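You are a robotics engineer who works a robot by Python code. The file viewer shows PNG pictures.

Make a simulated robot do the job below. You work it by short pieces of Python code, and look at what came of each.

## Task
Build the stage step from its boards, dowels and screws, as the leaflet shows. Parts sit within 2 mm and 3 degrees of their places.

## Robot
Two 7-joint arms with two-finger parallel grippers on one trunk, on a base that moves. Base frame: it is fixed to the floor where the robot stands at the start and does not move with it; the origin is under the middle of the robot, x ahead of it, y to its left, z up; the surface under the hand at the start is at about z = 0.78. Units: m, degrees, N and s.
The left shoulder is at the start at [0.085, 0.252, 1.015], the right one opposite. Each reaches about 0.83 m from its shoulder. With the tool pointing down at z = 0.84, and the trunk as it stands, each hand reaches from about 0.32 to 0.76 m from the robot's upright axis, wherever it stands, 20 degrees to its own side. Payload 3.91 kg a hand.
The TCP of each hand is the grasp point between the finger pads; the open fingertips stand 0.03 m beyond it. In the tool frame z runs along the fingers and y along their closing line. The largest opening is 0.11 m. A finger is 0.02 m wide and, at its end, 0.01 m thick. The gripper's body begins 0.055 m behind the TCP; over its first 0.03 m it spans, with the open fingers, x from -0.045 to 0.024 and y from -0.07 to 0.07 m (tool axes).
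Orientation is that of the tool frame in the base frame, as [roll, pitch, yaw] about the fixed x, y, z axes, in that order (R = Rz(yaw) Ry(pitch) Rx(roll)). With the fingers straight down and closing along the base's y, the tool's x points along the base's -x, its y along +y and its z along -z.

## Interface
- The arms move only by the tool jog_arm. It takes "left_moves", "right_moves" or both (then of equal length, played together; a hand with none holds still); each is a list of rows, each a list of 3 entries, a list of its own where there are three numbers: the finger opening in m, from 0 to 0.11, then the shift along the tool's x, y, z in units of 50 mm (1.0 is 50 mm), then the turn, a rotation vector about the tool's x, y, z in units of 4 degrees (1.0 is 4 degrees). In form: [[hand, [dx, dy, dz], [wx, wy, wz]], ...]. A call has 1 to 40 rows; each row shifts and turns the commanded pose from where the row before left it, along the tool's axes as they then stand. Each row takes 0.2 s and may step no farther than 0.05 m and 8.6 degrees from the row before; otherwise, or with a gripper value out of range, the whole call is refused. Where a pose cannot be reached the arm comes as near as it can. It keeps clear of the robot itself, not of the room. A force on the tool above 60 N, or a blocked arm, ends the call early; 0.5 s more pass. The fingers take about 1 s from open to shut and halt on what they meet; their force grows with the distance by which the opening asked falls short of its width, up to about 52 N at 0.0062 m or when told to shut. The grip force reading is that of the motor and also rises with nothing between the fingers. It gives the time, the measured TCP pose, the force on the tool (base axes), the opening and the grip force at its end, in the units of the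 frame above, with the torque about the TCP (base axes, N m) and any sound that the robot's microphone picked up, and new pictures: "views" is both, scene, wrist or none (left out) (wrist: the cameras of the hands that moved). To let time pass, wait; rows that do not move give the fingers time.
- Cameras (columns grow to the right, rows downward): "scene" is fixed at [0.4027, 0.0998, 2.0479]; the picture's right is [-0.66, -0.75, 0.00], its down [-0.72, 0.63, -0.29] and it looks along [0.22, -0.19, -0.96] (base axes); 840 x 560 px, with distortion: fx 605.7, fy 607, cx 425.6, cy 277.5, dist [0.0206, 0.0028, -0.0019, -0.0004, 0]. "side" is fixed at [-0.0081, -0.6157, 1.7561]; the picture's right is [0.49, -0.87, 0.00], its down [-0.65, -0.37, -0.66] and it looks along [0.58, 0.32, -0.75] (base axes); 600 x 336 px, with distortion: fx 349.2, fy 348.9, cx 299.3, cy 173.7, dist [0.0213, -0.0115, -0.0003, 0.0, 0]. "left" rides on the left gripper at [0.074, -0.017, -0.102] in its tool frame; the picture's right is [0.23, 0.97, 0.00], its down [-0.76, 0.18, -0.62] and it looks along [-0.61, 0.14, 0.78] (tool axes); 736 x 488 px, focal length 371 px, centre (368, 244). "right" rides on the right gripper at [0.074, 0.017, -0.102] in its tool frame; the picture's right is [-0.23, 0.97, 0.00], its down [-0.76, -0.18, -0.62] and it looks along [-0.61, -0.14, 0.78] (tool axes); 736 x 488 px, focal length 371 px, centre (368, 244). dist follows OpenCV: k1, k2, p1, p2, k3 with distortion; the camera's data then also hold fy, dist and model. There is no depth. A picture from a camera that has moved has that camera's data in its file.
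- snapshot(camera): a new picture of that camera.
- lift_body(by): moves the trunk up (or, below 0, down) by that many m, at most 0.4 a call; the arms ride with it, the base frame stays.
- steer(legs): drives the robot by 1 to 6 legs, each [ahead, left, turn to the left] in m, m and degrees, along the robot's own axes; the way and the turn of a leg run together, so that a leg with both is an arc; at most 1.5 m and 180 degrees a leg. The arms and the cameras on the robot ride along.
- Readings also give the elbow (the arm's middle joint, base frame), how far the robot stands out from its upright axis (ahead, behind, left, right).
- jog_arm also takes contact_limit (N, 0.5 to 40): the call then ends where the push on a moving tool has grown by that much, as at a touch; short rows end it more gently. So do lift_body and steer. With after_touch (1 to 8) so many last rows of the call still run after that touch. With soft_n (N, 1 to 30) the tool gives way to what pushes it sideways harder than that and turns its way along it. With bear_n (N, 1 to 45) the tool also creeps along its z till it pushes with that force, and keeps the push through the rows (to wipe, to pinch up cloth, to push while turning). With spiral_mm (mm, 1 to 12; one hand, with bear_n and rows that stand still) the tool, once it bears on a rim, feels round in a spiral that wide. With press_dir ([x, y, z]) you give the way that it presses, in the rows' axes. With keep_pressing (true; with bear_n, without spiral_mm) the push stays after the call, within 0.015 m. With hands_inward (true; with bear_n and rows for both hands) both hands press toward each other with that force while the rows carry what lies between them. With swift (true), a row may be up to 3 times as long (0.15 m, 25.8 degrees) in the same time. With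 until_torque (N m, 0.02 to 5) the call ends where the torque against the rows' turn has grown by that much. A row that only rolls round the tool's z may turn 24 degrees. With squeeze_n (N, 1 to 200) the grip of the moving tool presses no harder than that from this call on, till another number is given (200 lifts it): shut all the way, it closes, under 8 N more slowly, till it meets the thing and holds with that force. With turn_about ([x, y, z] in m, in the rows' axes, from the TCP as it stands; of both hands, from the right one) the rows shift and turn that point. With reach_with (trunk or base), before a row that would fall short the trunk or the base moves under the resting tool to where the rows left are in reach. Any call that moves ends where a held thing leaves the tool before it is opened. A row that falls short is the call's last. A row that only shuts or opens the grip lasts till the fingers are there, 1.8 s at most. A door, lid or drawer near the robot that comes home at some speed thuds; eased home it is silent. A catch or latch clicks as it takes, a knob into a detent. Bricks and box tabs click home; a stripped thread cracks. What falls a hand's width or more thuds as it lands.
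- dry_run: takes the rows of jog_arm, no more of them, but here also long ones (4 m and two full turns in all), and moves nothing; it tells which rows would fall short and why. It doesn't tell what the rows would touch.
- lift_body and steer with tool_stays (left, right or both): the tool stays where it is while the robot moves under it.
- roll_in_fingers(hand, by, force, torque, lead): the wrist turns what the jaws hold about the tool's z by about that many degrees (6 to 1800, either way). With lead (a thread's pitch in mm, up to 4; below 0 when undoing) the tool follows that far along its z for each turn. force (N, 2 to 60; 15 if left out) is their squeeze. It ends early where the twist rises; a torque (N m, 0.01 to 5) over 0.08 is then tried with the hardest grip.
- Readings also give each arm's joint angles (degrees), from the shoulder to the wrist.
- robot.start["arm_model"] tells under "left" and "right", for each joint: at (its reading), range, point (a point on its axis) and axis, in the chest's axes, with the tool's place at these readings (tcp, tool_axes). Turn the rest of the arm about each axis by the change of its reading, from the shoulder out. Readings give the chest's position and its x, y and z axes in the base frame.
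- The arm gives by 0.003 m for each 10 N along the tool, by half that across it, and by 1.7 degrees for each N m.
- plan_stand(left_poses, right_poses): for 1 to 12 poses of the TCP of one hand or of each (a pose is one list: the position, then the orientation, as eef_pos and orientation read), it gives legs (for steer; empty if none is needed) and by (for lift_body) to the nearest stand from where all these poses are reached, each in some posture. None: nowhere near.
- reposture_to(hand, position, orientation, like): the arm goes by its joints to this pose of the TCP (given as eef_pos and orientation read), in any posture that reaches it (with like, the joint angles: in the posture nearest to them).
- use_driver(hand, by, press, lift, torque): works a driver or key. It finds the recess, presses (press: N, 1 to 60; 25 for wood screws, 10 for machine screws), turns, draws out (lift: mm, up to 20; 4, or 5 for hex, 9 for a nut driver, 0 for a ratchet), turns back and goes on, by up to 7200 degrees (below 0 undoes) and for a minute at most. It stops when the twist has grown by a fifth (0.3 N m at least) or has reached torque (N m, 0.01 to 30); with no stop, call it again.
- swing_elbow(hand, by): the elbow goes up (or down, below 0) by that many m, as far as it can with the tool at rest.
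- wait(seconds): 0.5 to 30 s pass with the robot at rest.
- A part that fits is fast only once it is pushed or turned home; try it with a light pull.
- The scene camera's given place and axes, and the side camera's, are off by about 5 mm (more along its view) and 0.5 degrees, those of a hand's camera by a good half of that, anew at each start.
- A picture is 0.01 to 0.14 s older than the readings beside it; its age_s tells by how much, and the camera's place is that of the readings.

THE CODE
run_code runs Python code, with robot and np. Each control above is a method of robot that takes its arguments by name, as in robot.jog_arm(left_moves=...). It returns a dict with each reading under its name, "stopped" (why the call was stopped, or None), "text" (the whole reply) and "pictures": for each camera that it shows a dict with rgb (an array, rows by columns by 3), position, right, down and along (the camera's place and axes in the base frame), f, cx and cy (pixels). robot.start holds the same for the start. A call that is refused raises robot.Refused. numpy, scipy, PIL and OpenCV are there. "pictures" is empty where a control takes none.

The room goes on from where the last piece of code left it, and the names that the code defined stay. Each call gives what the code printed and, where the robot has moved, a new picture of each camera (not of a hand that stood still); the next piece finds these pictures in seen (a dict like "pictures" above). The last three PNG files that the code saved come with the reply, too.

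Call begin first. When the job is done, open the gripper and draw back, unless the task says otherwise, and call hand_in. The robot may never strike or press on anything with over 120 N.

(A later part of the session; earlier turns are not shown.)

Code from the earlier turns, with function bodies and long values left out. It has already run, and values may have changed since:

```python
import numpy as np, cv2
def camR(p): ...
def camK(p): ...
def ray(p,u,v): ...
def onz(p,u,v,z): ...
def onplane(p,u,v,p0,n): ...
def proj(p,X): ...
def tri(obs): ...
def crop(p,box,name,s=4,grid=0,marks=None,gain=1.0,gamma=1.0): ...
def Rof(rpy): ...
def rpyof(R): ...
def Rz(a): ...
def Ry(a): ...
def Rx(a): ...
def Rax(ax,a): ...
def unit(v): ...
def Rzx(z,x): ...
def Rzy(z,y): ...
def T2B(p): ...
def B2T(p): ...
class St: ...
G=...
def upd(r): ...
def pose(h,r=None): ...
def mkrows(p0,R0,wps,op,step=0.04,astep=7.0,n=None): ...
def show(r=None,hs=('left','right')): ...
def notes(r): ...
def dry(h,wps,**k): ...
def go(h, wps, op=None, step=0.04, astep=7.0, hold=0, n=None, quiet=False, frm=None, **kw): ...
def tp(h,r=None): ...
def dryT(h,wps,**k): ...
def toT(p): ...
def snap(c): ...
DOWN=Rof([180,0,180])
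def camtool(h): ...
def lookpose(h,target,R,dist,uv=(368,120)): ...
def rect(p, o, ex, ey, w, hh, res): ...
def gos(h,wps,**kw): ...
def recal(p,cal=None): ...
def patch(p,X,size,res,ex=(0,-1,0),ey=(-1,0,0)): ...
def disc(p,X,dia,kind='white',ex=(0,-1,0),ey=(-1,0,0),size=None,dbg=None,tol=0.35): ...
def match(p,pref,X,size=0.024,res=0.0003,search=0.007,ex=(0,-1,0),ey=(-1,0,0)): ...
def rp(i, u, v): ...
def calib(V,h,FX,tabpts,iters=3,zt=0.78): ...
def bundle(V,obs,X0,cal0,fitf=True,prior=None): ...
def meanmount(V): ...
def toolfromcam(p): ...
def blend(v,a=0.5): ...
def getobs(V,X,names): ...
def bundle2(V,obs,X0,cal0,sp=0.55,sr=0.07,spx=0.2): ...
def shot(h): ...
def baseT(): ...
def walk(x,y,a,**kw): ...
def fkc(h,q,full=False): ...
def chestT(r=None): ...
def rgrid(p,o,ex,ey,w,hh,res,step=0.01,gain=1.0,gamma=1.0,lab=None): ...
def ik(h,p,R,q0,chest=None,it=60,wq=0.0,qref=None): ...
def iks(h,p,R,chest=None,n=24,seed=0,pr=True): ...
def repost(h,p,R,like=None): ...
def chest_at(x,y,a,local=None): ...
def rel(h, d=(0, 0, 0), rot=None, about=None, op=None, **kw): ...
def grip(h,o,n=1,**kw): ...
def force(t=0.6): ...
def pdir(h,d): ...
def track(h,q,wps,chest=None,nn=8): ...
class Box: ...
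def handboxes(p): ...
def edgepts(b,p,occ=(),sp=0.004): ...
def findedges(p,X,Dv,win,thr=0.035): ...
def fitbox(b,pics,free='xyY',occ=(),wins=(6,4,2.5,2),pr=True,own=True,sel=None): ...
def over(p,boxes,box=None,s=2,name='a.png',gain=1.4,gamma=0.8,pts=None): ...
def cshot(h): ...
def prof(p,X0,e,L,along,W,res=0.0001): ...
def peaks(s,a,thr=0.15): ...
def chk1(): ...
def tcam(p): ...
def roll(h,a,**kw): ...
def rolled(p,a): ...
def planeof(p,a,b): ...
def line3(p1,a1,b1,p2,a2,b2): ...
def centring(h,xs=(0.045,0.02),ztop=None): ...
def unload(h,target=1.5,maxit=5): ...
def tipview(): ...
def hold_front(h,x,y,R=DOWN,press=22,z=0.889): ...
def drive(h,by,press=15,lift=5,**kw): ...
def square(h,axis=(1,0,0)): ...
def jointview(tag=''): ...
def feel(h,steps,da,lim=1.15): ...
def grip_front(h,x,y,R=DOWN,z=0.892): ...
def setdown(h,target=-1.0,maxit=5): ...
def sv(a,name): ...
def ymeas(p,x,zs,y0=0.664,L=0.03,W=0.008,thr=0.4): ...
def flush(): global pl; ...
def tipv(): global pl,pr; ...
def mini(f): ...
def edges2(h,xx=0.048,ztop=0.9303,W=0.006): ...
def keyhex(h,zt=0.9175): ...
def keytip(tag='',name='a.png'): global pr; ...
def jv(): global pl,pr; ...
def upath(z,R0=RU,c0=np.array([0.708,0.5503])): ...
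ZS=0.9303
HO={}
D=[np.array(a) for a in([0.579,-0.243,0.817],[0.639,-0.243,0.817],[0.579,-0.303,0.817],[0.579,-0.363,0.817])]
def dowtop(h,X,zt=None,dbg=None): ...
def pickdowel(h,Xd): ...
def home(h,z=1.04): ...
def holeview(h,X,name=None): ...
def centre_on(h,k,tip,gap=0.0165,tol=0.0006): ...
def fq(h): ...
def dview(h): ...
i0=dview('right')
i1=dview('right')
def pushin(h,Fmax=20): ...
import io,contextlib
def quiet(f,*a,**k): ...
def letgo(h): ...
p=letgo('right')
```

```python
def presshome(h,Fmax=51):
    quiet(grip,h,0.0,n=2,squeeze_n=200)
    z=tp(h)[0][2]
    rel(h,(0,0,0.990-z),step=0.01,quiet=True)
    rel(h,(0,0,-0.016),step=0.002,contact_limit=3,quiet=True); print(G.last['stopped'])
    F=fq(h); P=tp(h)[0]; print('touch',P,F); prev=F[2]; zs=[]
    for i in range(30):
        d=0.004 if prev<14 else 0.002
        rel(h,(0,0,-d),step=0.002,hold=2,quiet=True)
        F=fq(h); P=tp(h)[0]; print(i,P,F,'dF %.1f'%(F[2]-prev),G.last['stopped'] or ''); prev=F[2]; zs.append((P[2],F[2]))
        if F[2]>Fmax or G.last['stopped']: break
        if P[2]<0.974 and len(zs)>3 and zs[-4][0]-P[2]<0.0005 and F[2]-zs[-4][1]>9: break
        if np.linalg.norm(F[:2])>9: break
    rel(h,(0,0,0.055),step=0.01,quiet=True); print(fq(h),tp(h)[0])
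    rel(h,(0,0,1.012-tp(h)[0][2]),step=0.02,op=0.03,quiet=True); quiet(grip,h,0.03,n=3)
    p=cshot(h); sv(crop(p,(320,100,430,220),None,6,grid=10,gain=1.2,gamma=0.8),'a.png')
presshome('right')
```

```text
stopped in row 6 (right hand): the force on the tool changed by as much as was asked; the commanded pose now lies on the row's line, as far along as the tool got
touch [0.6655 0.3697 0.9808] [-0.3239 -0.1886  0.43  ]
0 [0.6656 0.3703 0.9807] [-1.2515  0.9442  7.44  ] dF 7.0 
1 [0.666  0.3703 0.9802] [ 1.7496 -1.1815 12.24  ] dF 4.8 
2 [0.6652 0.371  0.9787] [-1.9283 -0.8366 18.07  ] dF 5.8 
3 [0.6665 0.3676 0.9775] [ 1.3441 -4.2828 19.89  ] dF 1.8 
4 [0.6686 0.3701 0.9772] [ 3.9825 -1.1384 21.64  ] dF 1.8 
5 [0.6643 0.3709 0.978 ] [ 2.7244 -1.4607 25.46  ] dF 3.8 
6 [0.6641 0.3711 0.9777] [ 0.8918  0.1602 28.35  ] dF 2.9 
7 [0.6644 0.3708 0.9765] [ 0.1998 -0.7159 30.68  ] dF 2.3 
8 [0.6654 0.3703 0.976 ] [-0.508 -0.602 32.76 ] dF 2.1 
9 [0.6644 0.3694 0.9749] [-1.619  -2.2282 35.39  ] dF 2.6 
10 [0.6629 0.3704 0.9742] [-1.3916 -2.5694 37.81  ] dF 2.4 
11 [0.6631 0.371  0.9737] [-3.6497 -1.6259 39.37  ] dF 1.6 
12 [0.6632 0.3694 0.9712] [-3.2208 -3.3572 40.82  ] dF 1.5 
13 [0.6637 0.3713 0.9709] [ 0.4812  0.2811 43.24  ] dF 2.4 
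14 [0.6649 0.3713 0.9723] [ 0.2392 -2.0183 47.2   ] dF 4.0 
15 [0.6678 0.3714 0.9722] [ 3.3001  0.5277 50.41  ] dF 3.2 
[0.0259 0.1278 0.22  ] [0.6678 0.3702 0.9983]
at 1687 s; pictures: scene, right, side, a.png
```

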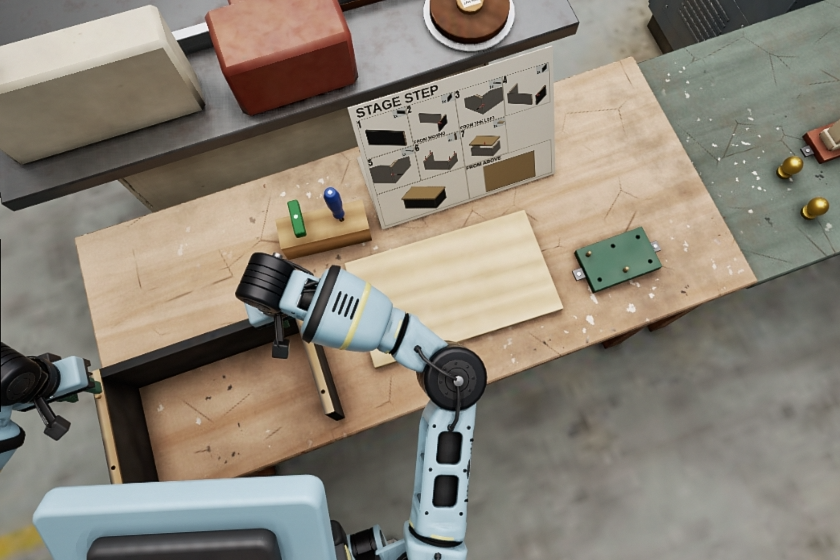

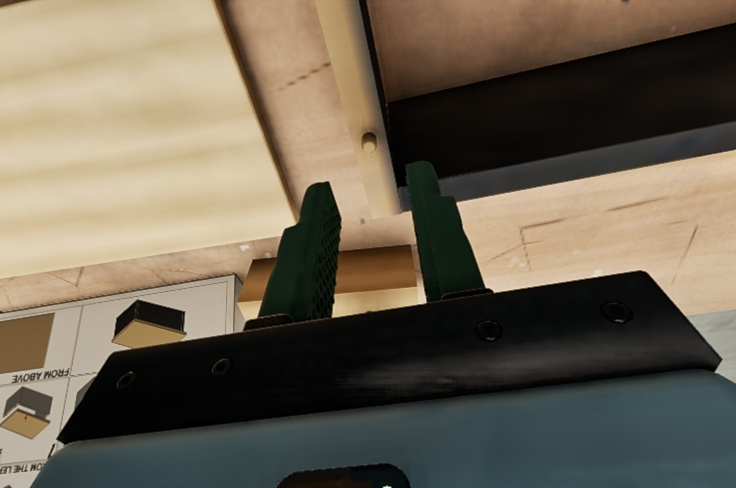

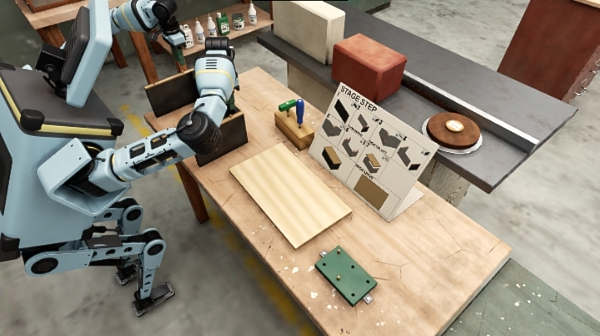

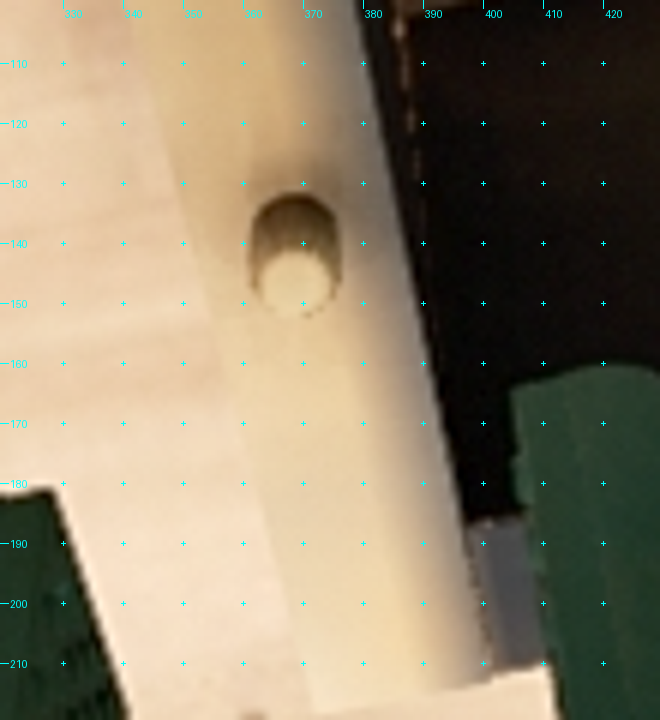

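```python
home('left'); home('right')
print(tp('left')[0],tp('right')[0])
walk(0.09,-0.30,0); print(baseT())
e=pickdowel('left',D[1])
```

```text
[0.5462 0.7891 1.0389] [0.5543 0.3494 1.04  ]
base [ 0.0968 -0.3187  0.4   ] None []
[ 0.0968 -0.3187  0.4   ]
left dowel top [ 0.64   -0.2427  0.8153] d 0.0059 tool [-0.0025  0.0015  0.0368]
left dowel top [ 0.64   -0.2437  0.8153] d 0.0057 tool [ 0.0003 -0.0007  0.0201]
left T [ 0.6401 -0.2427  0.8359] z [ 0.    -0.007 -1.   ] y [-0.     1.    -0.007] F_T [-1.2  0.4 -0.7] M_T [-0.02 -0.02 -0.01] w 0.0122 gf 0.0 q [127.0, 20.9, -92.4, 89.5, 92.4, -88.1, 67.9]
  t 1703.5 stopped None base [-0.0238, -0.3321, -20.5] trunk [-0.28, 0.234] ['left_mean force: [-0.24, -0.14, -0.06]', 'right_mean force: [-0.26, 0.35, 0.03]', "left joints allow a turn about the tool's z of: [240.0, -100.0]"]
left T [ 0.6401 -0.2427  0.8359] z [ 0.    -0.007 -1.   ] y [-0.     1.    -0.007] F_T [0.4 0.3 0.2] M_T [-0.04  0.03  0.01] w 0.0063 gf 39.2 q [127.0, 20.9, -92.4, 89.5, 92.4, -88.1, 67.9]
  t 1704.3 stopped None base [-0.0238, -0.3321, -20.5] trunk [-0.28, 0.234] ['left_mean force: [0.1, 0.06, 0.17]', 'right_mean force: [-0.15, 0.07, 0.08]', "left joints allow a turn about the tool's z of: [240.0, -100.0]"]
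left F [-0.2  0.  -0.3] M [ 0.02  0.02 -0.02] right F [-0.  -0.1  0.4] M [-0.01  0.02  0.02]
left F [-0.1 -0.2  0.2] M [-0.    0.03  0.01] right F [ 0.2  0.2 -0. ] M [0. 0. 0.]
left T [ 0.6407 -0.2421  0.9067] z [ 0.    -0.007 -1.   ] y [-0.     1.    -0.007] F_T [-0.8  0.3 -0.8] M_T [0.02 0.02 0.  ] w 0.0063 gf 39.5 q [132.7, 20.4, -88.2, 87.8, 97.5, -94.5, 67.2]
  t 1707.9 stopped None base [-0.0238, -0.3321, -20.5] trunk [-0.276, 0.238] ["left joints allow a turn about the tool's z of: [240.0, -100.0]"]
at 1708 s; pictures: scene, right, left, side, ld.png
```

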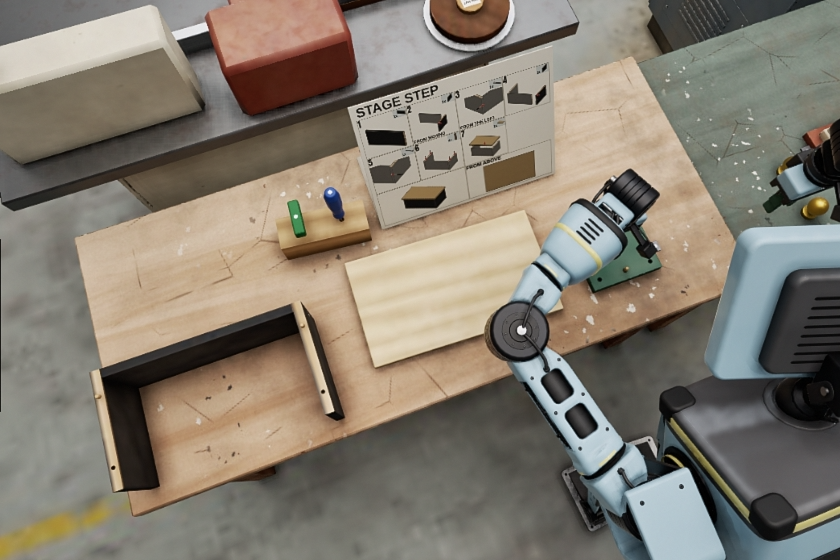

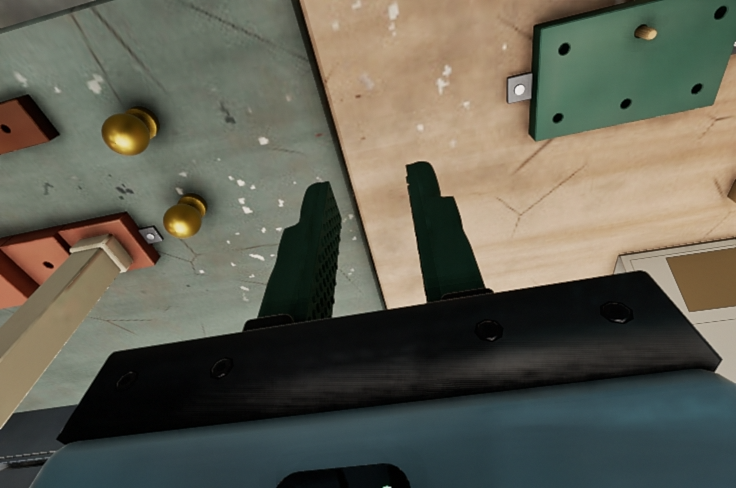

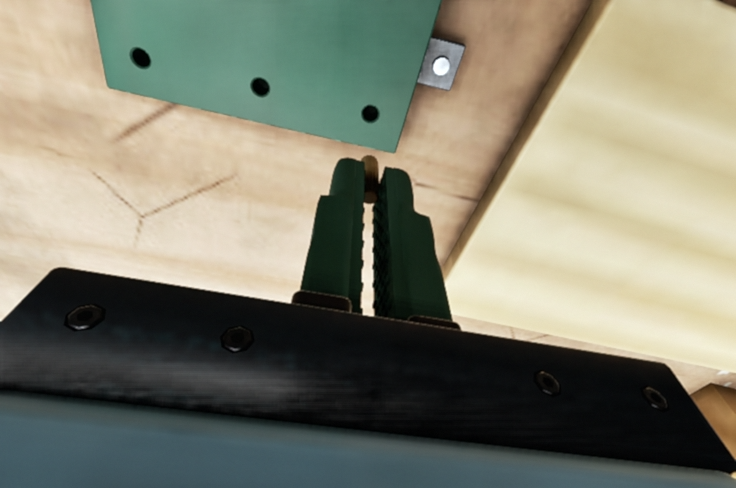

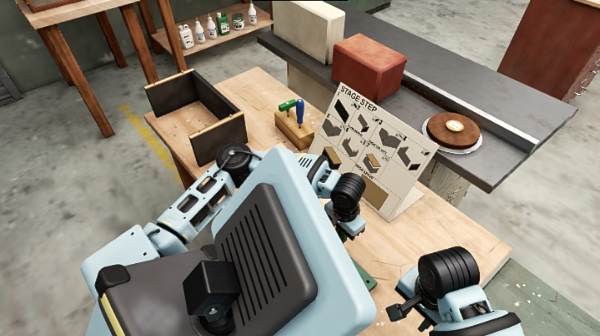

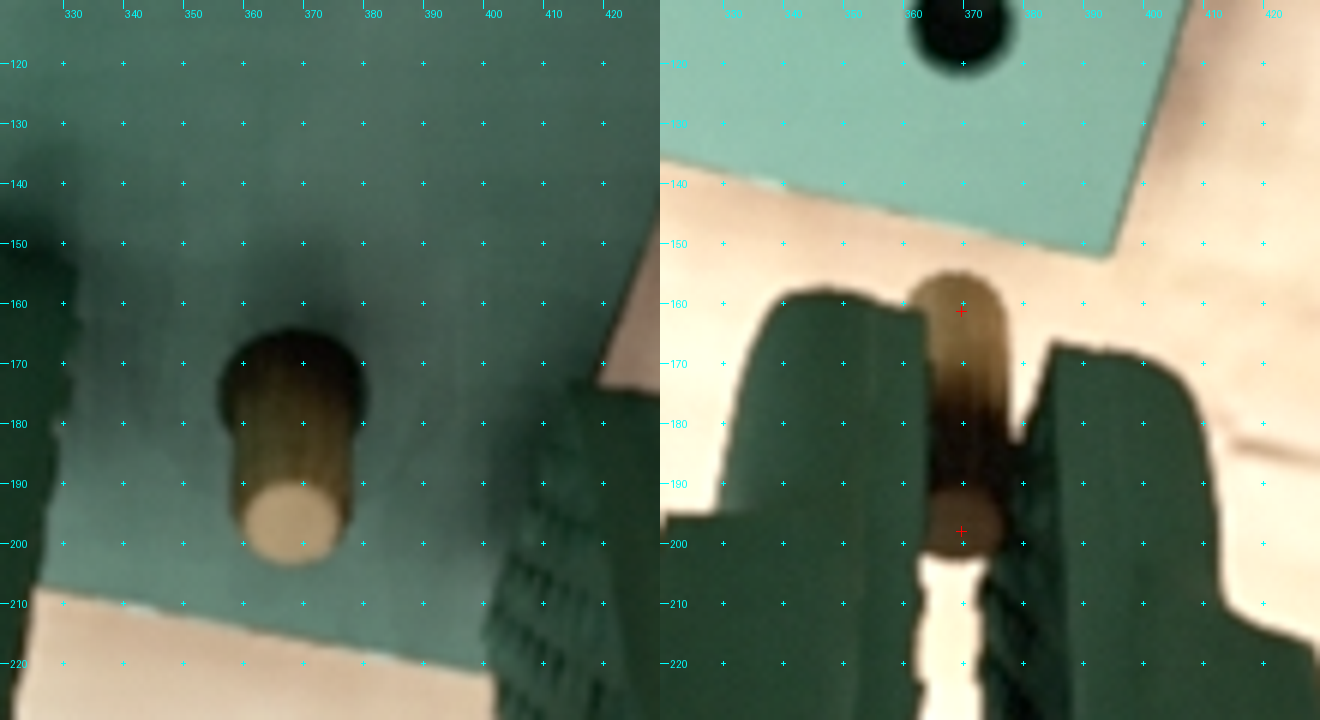

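```python
home('left')
e=pickdowel('right',D[2])
```

```text
right dowel top [ 0.5802 -0.3034  0.8153] d 0.0061 tool [0.0001 0.0012 0.0359]
right dowel top [ 0.5801 -0.3033  0.8153] d 0.0058 tool [ 0.0011 -0.0014  0.0211]
right T [ 0.581  -0.3019  0.8363] z [-0.003 -0.002 -1.   ] y [ 0.003  1.    -0.002] F_T [ 0.2 -0.3 -0.1] M_T [0.01 0.01 0.  ] w 0.012 gf 0.1 q [127.9, 11.8, -94.5, 93.8, 93.5, -86.1, 82.6]
  t 1715.5 stopped None base [-0.0238, -0.3321, -20.5] trunk [-0.288, 0.226] ['left_mean force: [-0.02, -0.24, 0.17]', 'right_mean force: [0.08, -0.06, -0.2]', "right joints allow a turn about the tool's z of: [90.0, -250.0]"]
right T [ 0.581  -0.3019  0.8363] z [-0.003 -0.002 -1.   ] y [ 0.003  1.    -0.002] F_T [ 0.2  0.3 -0.7] M_T [-0.    0.04 -0.02] w 0.0063 gf 44.4 q [127.9, 11.8, -94.6, 93.8, 93.5, -86.1, 82.6]
  t 1716.5 stopped None base [-0.0238, -0.3321, -20.5] trunk [-0.288, 0.226] ['left_mean force: [0.11, 0.07, -0.24]', 'right_mean force: [-0.2, -0.4, 0.04]', "right joints allow a turn about the tool's z of: [90.0, -250.0]"]
left F [-0.2 -0.   0. ] M [-0.04  0.02  0.  ] right F [ 0.1 -0.1 -0. ] M [0.03 0.   0.03]
left F [ 0.  -0.3 -0.1] M [ 0.01  0.   -0.02] right F [ 0.4 -0.1 -0. ] M [0.01 0.03 0.02]
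right T [ 0.5795 -0.2997  0.9058] z [-0.003 -0.002 -1.   ] y [ 0.003  1.    -0.002] F_T [ 0.   0.4 -1.3] M_T [-0.03  0.03  0.04] w 0.0063 gf 44.3 q [134.3, 11.5, -88.3, 92.7, 99.8, -93.3, 82.4]
  t 1720.1 stopped None base [-0.0238, -0.3321, -20.5] trunk [-0.28, 0.234] ["right joints allow a turn about the tool's z of: [90.0, -250.0]"]
at 1720 s; pictures: scene, right, left, side, rd.png
```

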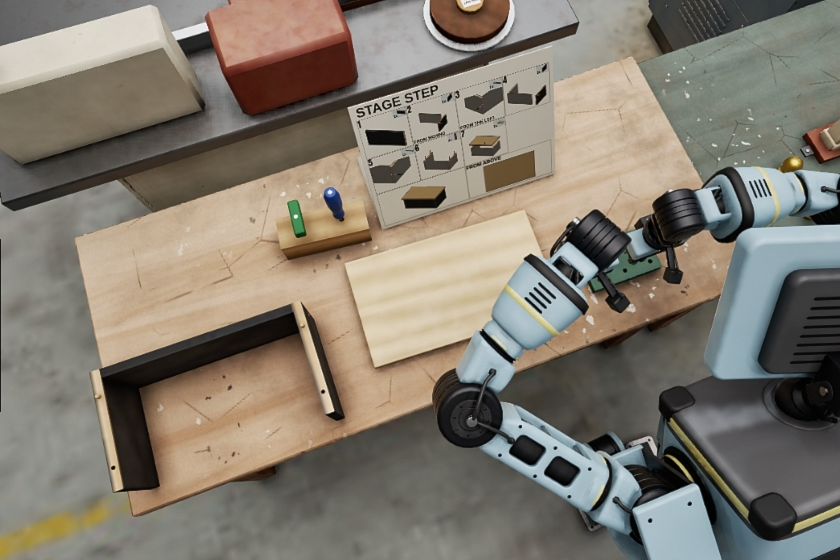

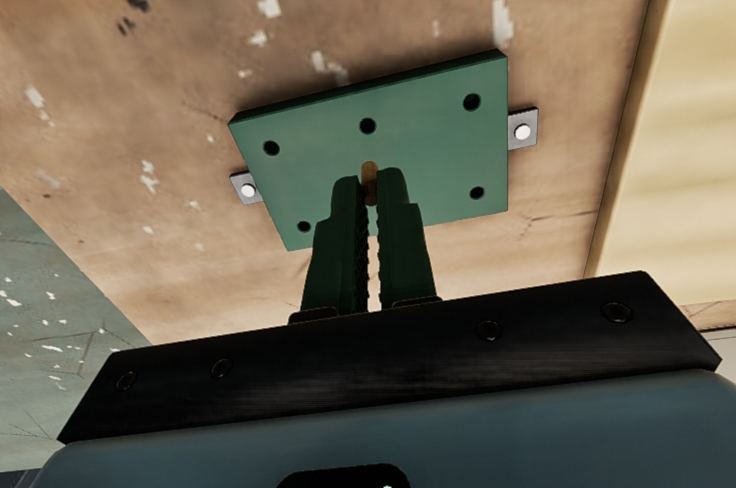

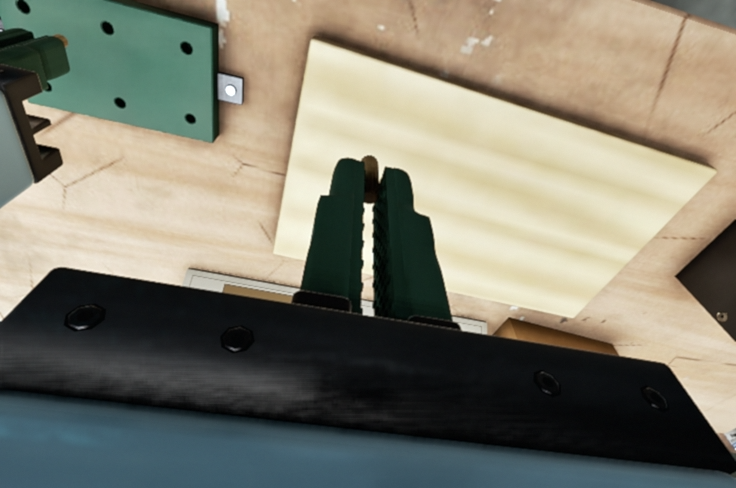

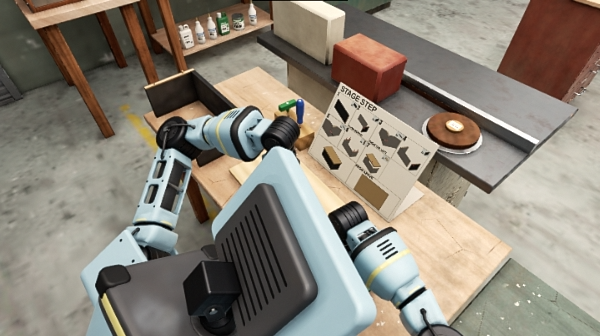

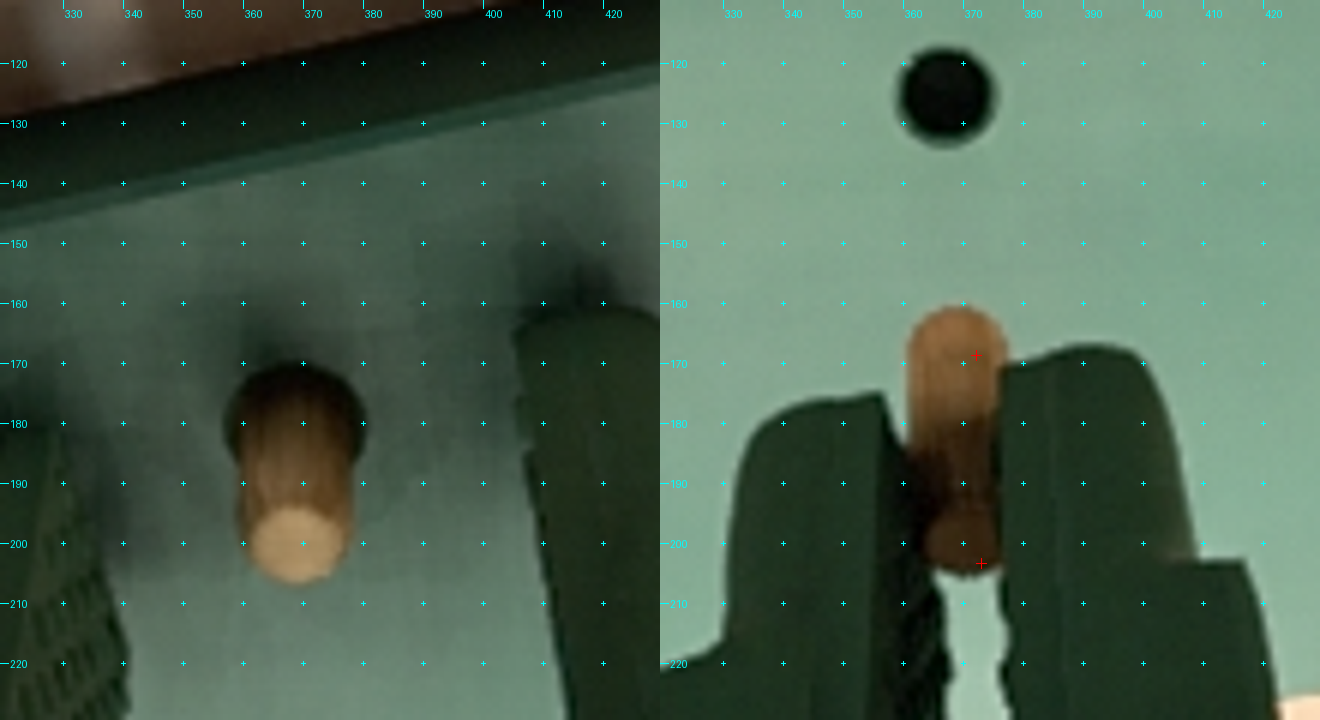

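```python
tr=tcam(cshot('right')); tl=tcam(cshot('left'))
print('R end',onz(tr,369,167.2,0.051),'top',onz(tr,370.3,199.5,0.021),' prev end',onz(tr,370.3,171.5,0.05))
print('L end',onz(tl,368.7,161.3,0.05),'top',onz(tl,369.8,197,0.020))
home('right')
walk(0.03,0.56,0); print(baseT())
gos('left',[(np.array([0.5359,0.7507,1.005]),DOWN)],step=0.02,quiet=True)
gos('right',[(np.array([0.5375,0.3692,1.005]),DOWN)],step=0.02,quiet=True)
p,e,im=holeview('left',HO['LB']); p2,e2,im2=holeview('right',HO['RB']); sv(np.hstack([im,im2]),'b.png')
```

```text
R end [ 0.0006 -0.0014  0.051 ] top [ 0.0014 -0.0008  0.021 ]  prev end [-0.0012 -0.0012  0.05  ]
L end [-0.     -0.0004  0.05  ] top [ 0.0005 -0.0001  0.02  ]
base [0.0295 0.5473 0.2   ] None []
[0.0295 0.5473 0.2   ]
left hole [0.5392 0.7519 0.9303] d 0.0073 tool [-0.0027  0.0031  0.076 ]
right hole [0.5374 0.3708 0.9303] d 0.0076 tool [-0.      0.0005  0.0757]
at 1732 s; pictures: scene, right, left, side, b.png
```

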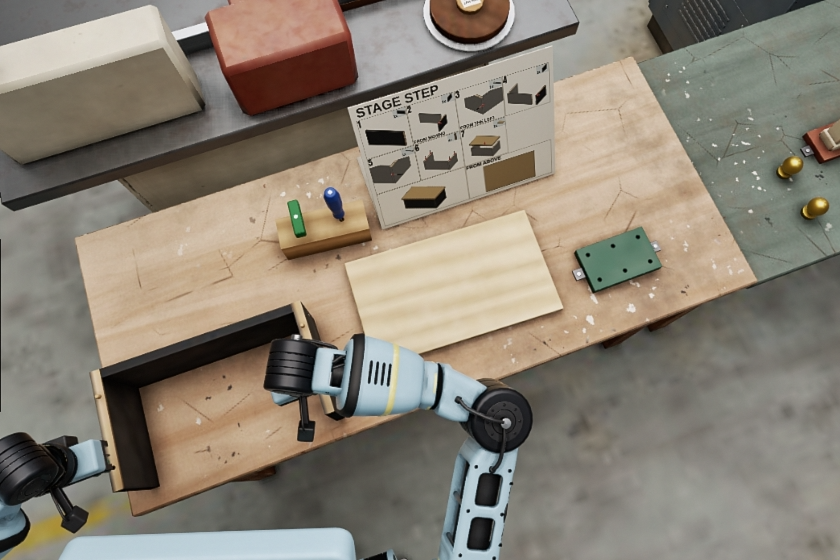

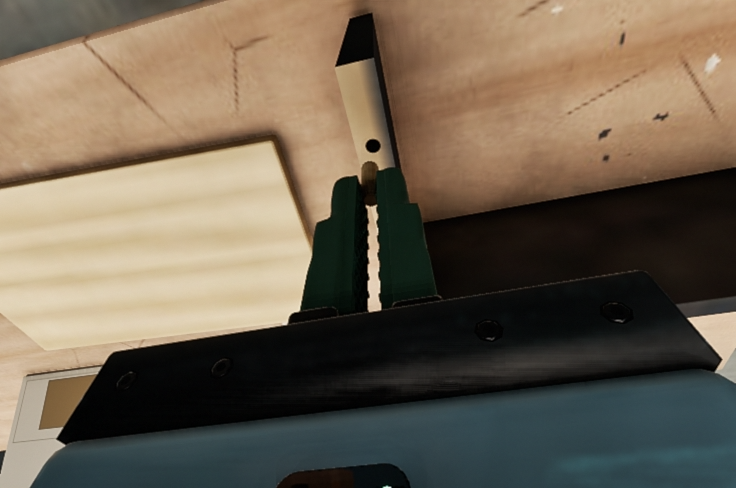

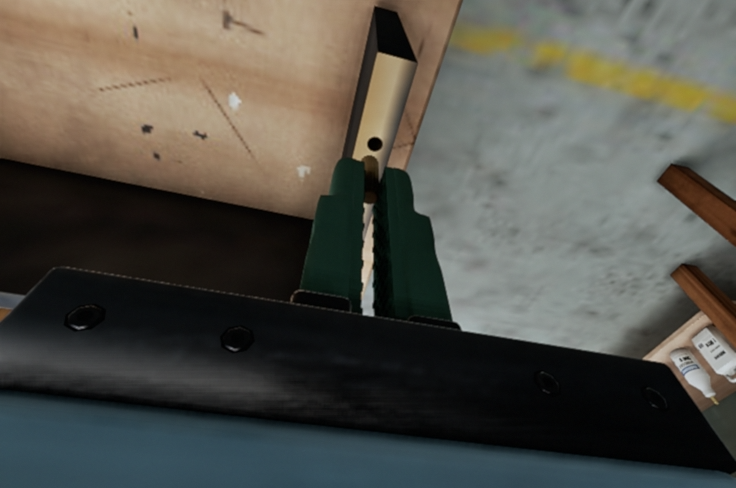

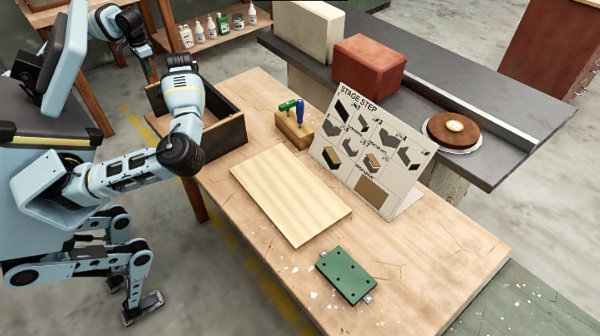

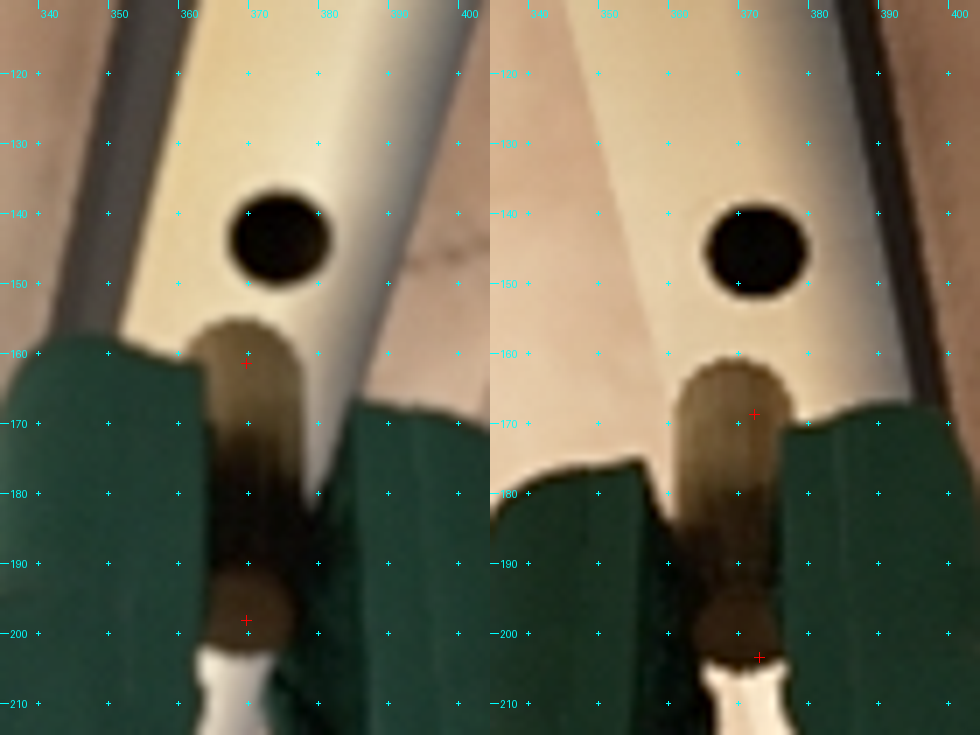

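```python
e,ims=centre_on('left','LB',(0.0,-0.0003),gap=0.0165)
print(e)
assert np.linalg.norm(e[:2]-[0,-0.0003])<0.001
rel('left',(0,0,-(e[2]-0.055)),step=0.006,quiet=True)
i0=dview('left'); print(tp('left')[0])
rel('left',(0,0,-0.014),step=0.001,contact_limit=5,quiet=True); print(G.last['stopped'])
print(fq('left'),tp('left')[0]); i1=dview('left'); sv(np.hstack([i0,i1]),'b.png')
```

```text
left hole [0.5392 0.7519 0.9303] d 0.0073 tool [-0.0027  0.0031  0.076 ]
left hole [0.5387 0.7521 0.9303] d 0.0074 tool [-0.0012 -0.0008  0.0731]
left hole [0.5379 0.7522 0.9303] d 0.0074 tool [ 0.0004 -0.0005  0.0698]
left hole [0.5389 0.7524 0.9303] d 0.0074 tool [ 0.0001 -0.0003  0.0675]
[ 0.0001 -0.0003  0.0675]
[0.5373 0.7522 0.9844]
stopped in row 11 (left hand): the force on the tool changed by as much as was asked; the commanded pose now lies on the row's line, as far along as the tool got
[ 0.7021 -1.1872 -1.92  ] [0.5393 0.7534 0.9759]
at 1739 s; pictures: scene, left, side, b.png
```

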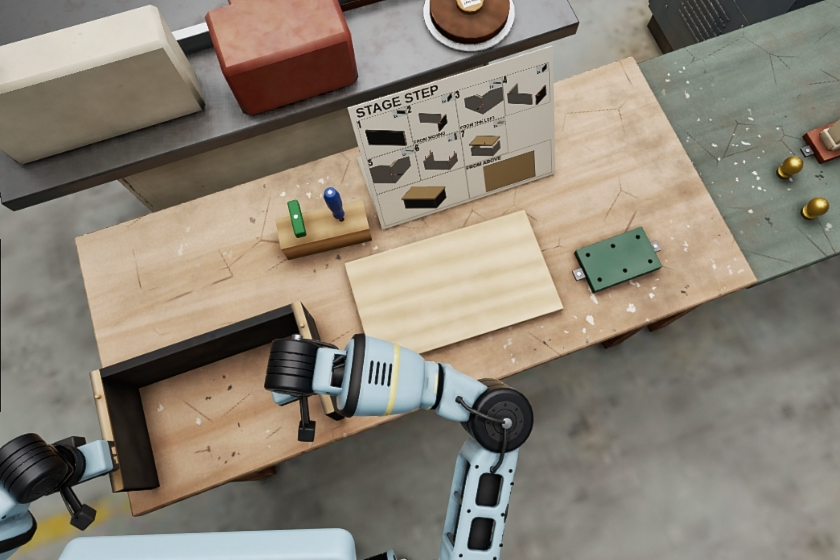

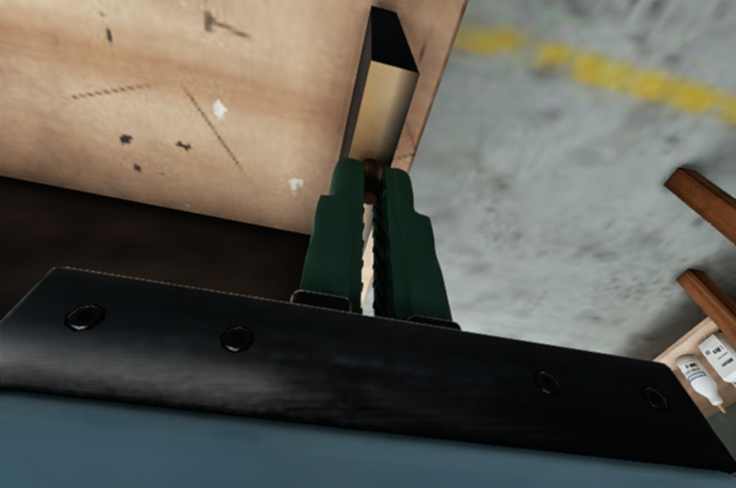

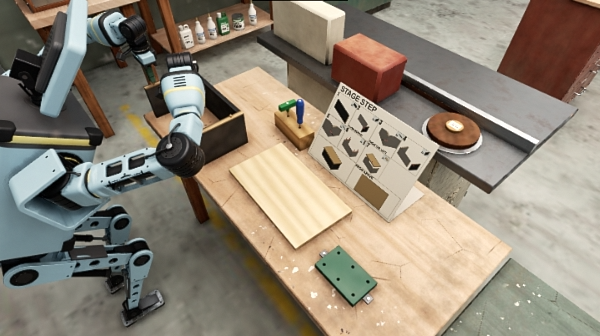

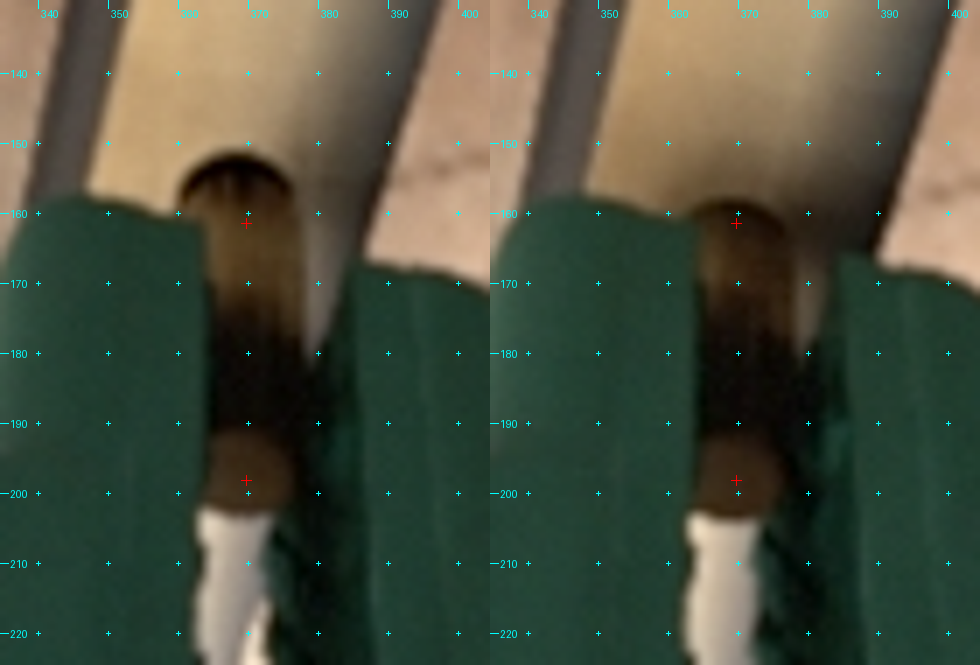

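```python
F,P=pushin('left',18)
p=letgo('left'); print(tp('left')[0])
```

```text
0 [0.5396 0.7532 0.9756] [ 3.2576 -0.7847  4.11  ]
1 [0.5386 0.7524 0.9751] [-0.7236  0.1828  4.78  ]
2 [0.5382 0.7524 0.9749] [0.6265 0.7118 8.74  ]
3 [0.5369 0.7524 0.9732] [-0.1772 -0.8499  7.53  ]
4 [0.5366 0.7523 0.9727] [-0.5122  0.6924  8.54  ]
5 [0.5371 0.7529 0.9696] [ 0.1438 -0.7374  9.26  ]
6 [0.5373 0.7529 0.9645] [0.3068 0.4284 8.37  ]
[-0.3971 -1.17   -1.18  ]
[ 0.0863  0.1938 -0.06  ]
[0.5387 0.7535 1.0029]
at 1752 s; pictures: scene, left, side, a.png
```

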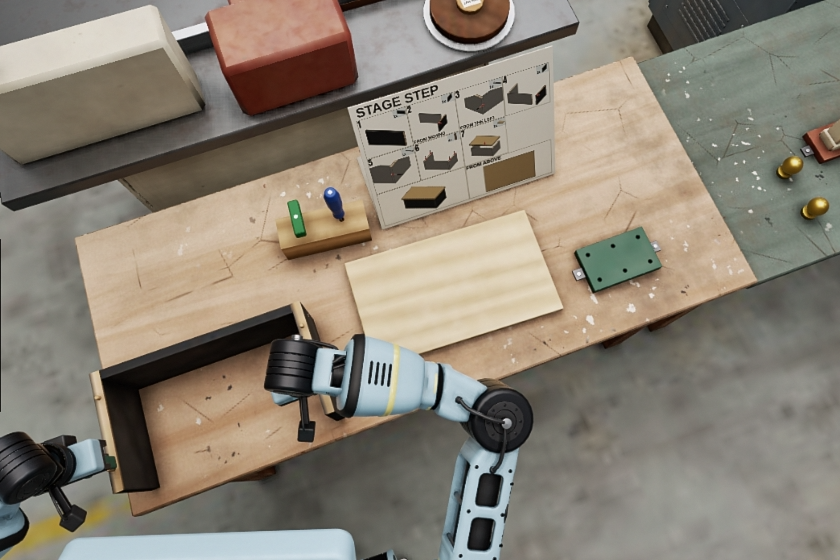

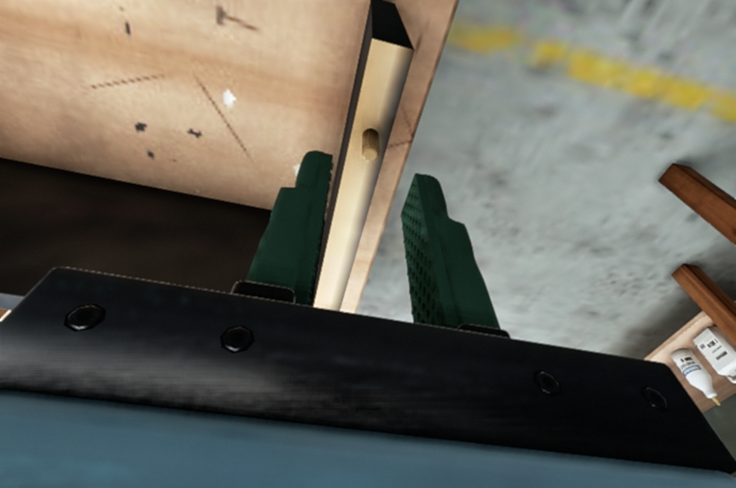

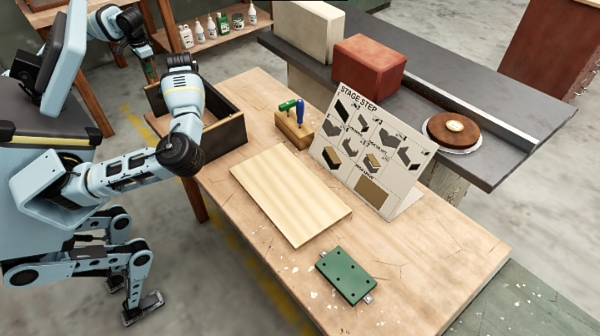

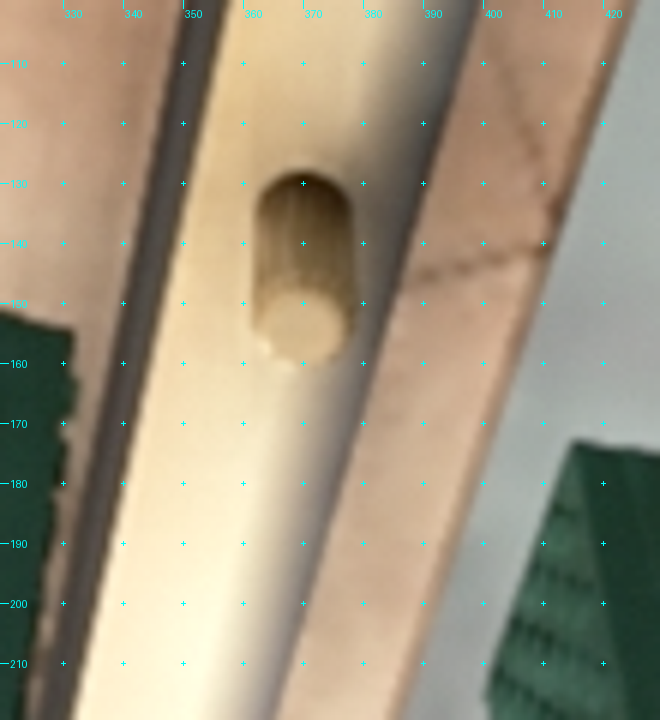

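```python
X=onz(p,370,154,0.9525); print(X, onz(p,370,135,0.9303)); P=tp('left')[0]
rel('left',(X[0]-P[0],X[1]-P[1],0),quiet=True)
presshome('left')
```

```text
[0.5361 0.7521 0.9525] [0.5369 0.7523 0.9303]
stopped in row 7 (left hand): the force on the tool changed by as much as was asked; the commanded pose now lies on the row's line, as far along as the tool got
touch [0.5358 0.7517 0.9825] [-0.0338 -0.0237 -0.2   ]
0 [0.5358 0.7509 0.9832] [0.0156 0.8522 8.08  ] dF 8.3 
1 [0.5354 0.7513 0.9829] [ 0.2291  0.1844 16.02  ] dF 7.9 
2 [0.5356 0.7512 0.9811] [ 0.3015 -0.0878 19.8   ] dF 3.8 
3 [0.5346 0.7495 0.9803] [-0.5143 -1.4507 18.73  ] dF -1.1 
4 [0.5337 0.7508 0.9794] [-0.1534  0.316  21.49  ] dF 2.8 
5 [0.535  0.7521 0.9785] [ 0.6011  1.4197 23.11  ] dF 1.6 
6 [0.5344 0.7514 0.9778] [-0.7912  2.1171 25.71  ] dF 2.6 
7 [0.5347 0.7502 0.9762] [ 0.943  -0.5592 28.3   ] dF 2.6 
8 [0.5356 0.7506 0.9749] [ 1.5846 -1.0306 28.19  ] dF -0.1 
9 [0.5355 0.7506 0.9748] [ 3.1303  0.0769 33.46  ] dF 5.3 
10 [0.5359 0.75   0.9732] [ 1.8876  1.2494 34.97  ] dF 1.5 
11 [0.5333 0.7494 0.9716] [-1.0719 -1.0863 37.13  ] dF 2.2 
12 [0.5314 0.7507 0.9714] [-6.5487 -0.2965 38.84  ] dF 1.7 
13 [0.5349 0.7486 0.9628] [-1.1909 -1.8925 24.07  ] dF -14.8 
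14 [0.535  0.7485 0.9628] [-1.8507 -0.8711 28.52  ] dF 4.4 
15 [0.5349 0.7486 0.9628] [-2.1051 -0.069  33.15  ] dF 4.6 
16 [0.5351 0.7485 0.9627] [-2.1326 -0.4437 34.72  ] dF 1.6 
[-0.4643  0.2609  0.12  ] [0.5351 0.7518 1.0003]
at 1785 s; pictures: scene, left, side, a.png
```

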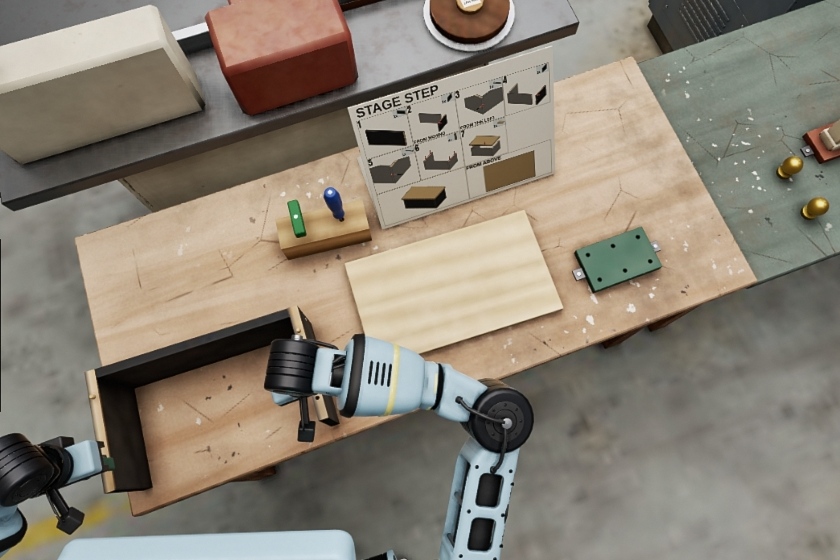

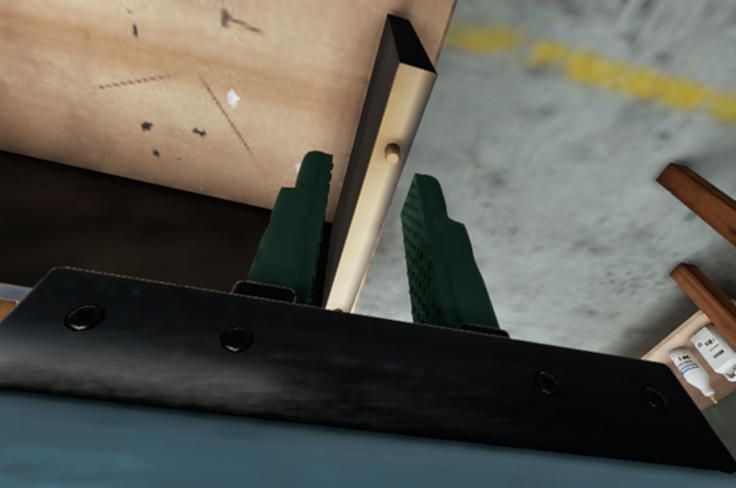

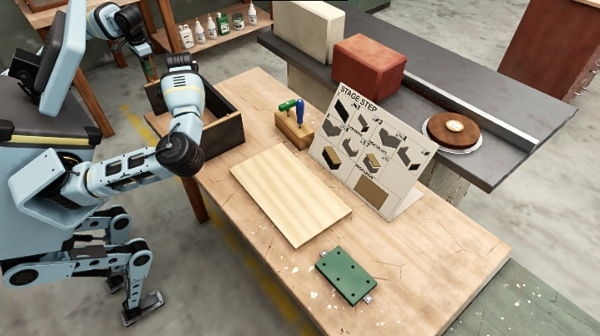

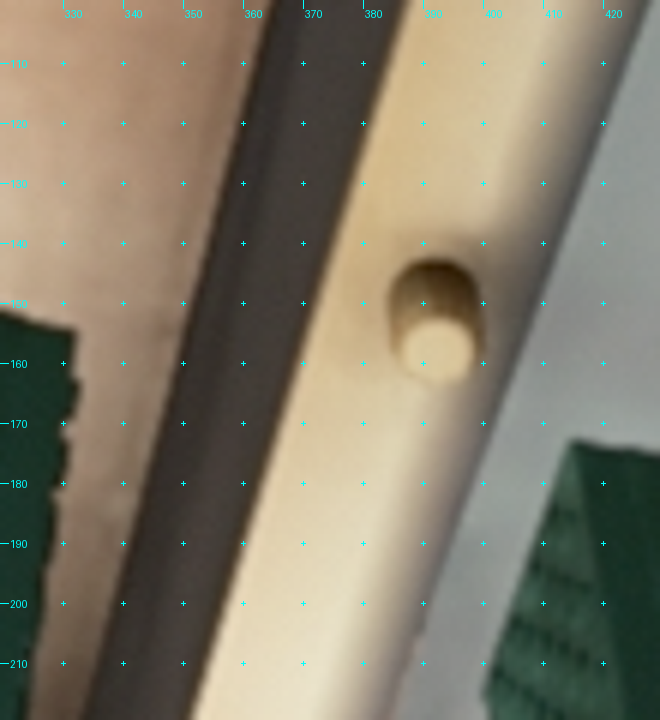

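```python
p=cshot('left')
Xt=onz(p,392.3,158,0.9425); Xb=onz(p,391.7,149.3,ZS); print(Xt,Xb)
p2=cshot('right'); sv(p2['rgb'],'r.png')
o=disc(p2,np.array([0.5375,0.381,ZS]),0.008,'dark',size=0.03,tol=0.25); print(o)
sv(crop(p2,(320,40,460,220),None,5,grid=10,gain=1.2,gamma=0.8),'b.png')
```

```text
[0.5406 0.7643 0.9425] [0.5416 0.7649 0.9303]
(array([395.323, 127.317]), np.float64(0.0076277096324006725), array([0.5312, 0.3839, 0.9303]))
at 1785 s; pictures: r.png, b.png
```

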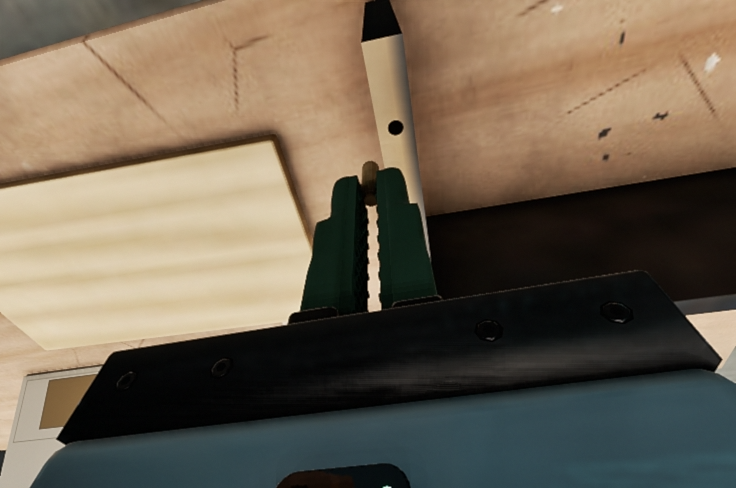

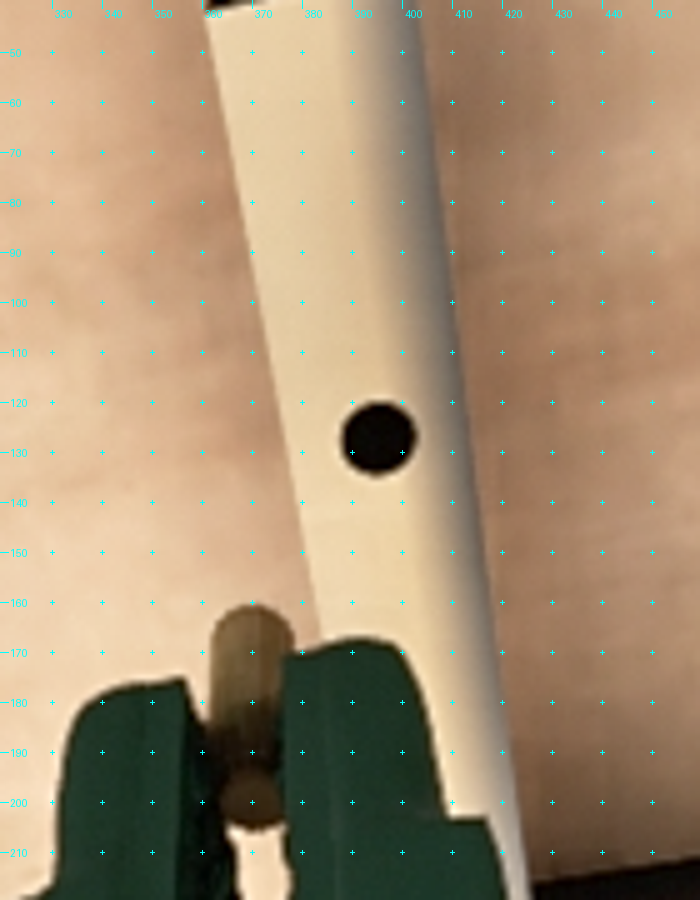

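```python
HO['RB']=np.array([0.5312,0.3839,ZS]); HO['LB']=np.array([0.541,0.7645,ZS])
P=tp('right')[0]
rel('right',(0.5312+0.0006-P[0],0.3839+0.0012-P[1],0),step=0.01,quiet=True)
tip=(0.0006,-0.0012)
e,ims=centre_on('right','RB',tip,gap=0.018)
print(e)
assert np.linalg.norm(e[:2]-tip)<0.001
rel('right',(0,0,-(e[2]-0.056)),step=0.006,quiet=True)
i0=dview('right'); print(tp('right')[0])
rel('right',(0,0,-0.014),step=0.001,contact_limit=5,quiet=True); print(G.last['stopped'])
print(fq('right'),tp('right')[0]); i1=dview('right'); sv(np.hstack([i0,i1]),'b.png')
```

```text
right hole [0.5309 0.3835 0.9303] d 0.0076 tool [ 0.0003 -0.001   0.0767]
right hole [0.5302 0.3839 0.9303] d 0.0076 tool [ 0.0011 -0.0011  0.0718]
right hole [0.5308 0.3835 0.9303] d 0.0076 tool [ 0.0008 -0.0012  0.0691]
[ 0.0008 -0.0012  0.0691]
[0.5315 0.3857 0.9865]
stopped in row 11 (right hand): the force on the tool changed by as much as was asked; the commanded pose now lies on the row's line, as far along as the tool got
[-0.3238 -2.1702 -0.1   ] [0.5308 0.384  0.9788]
at 1791 s; pictures: scene, right, side, b.png
```

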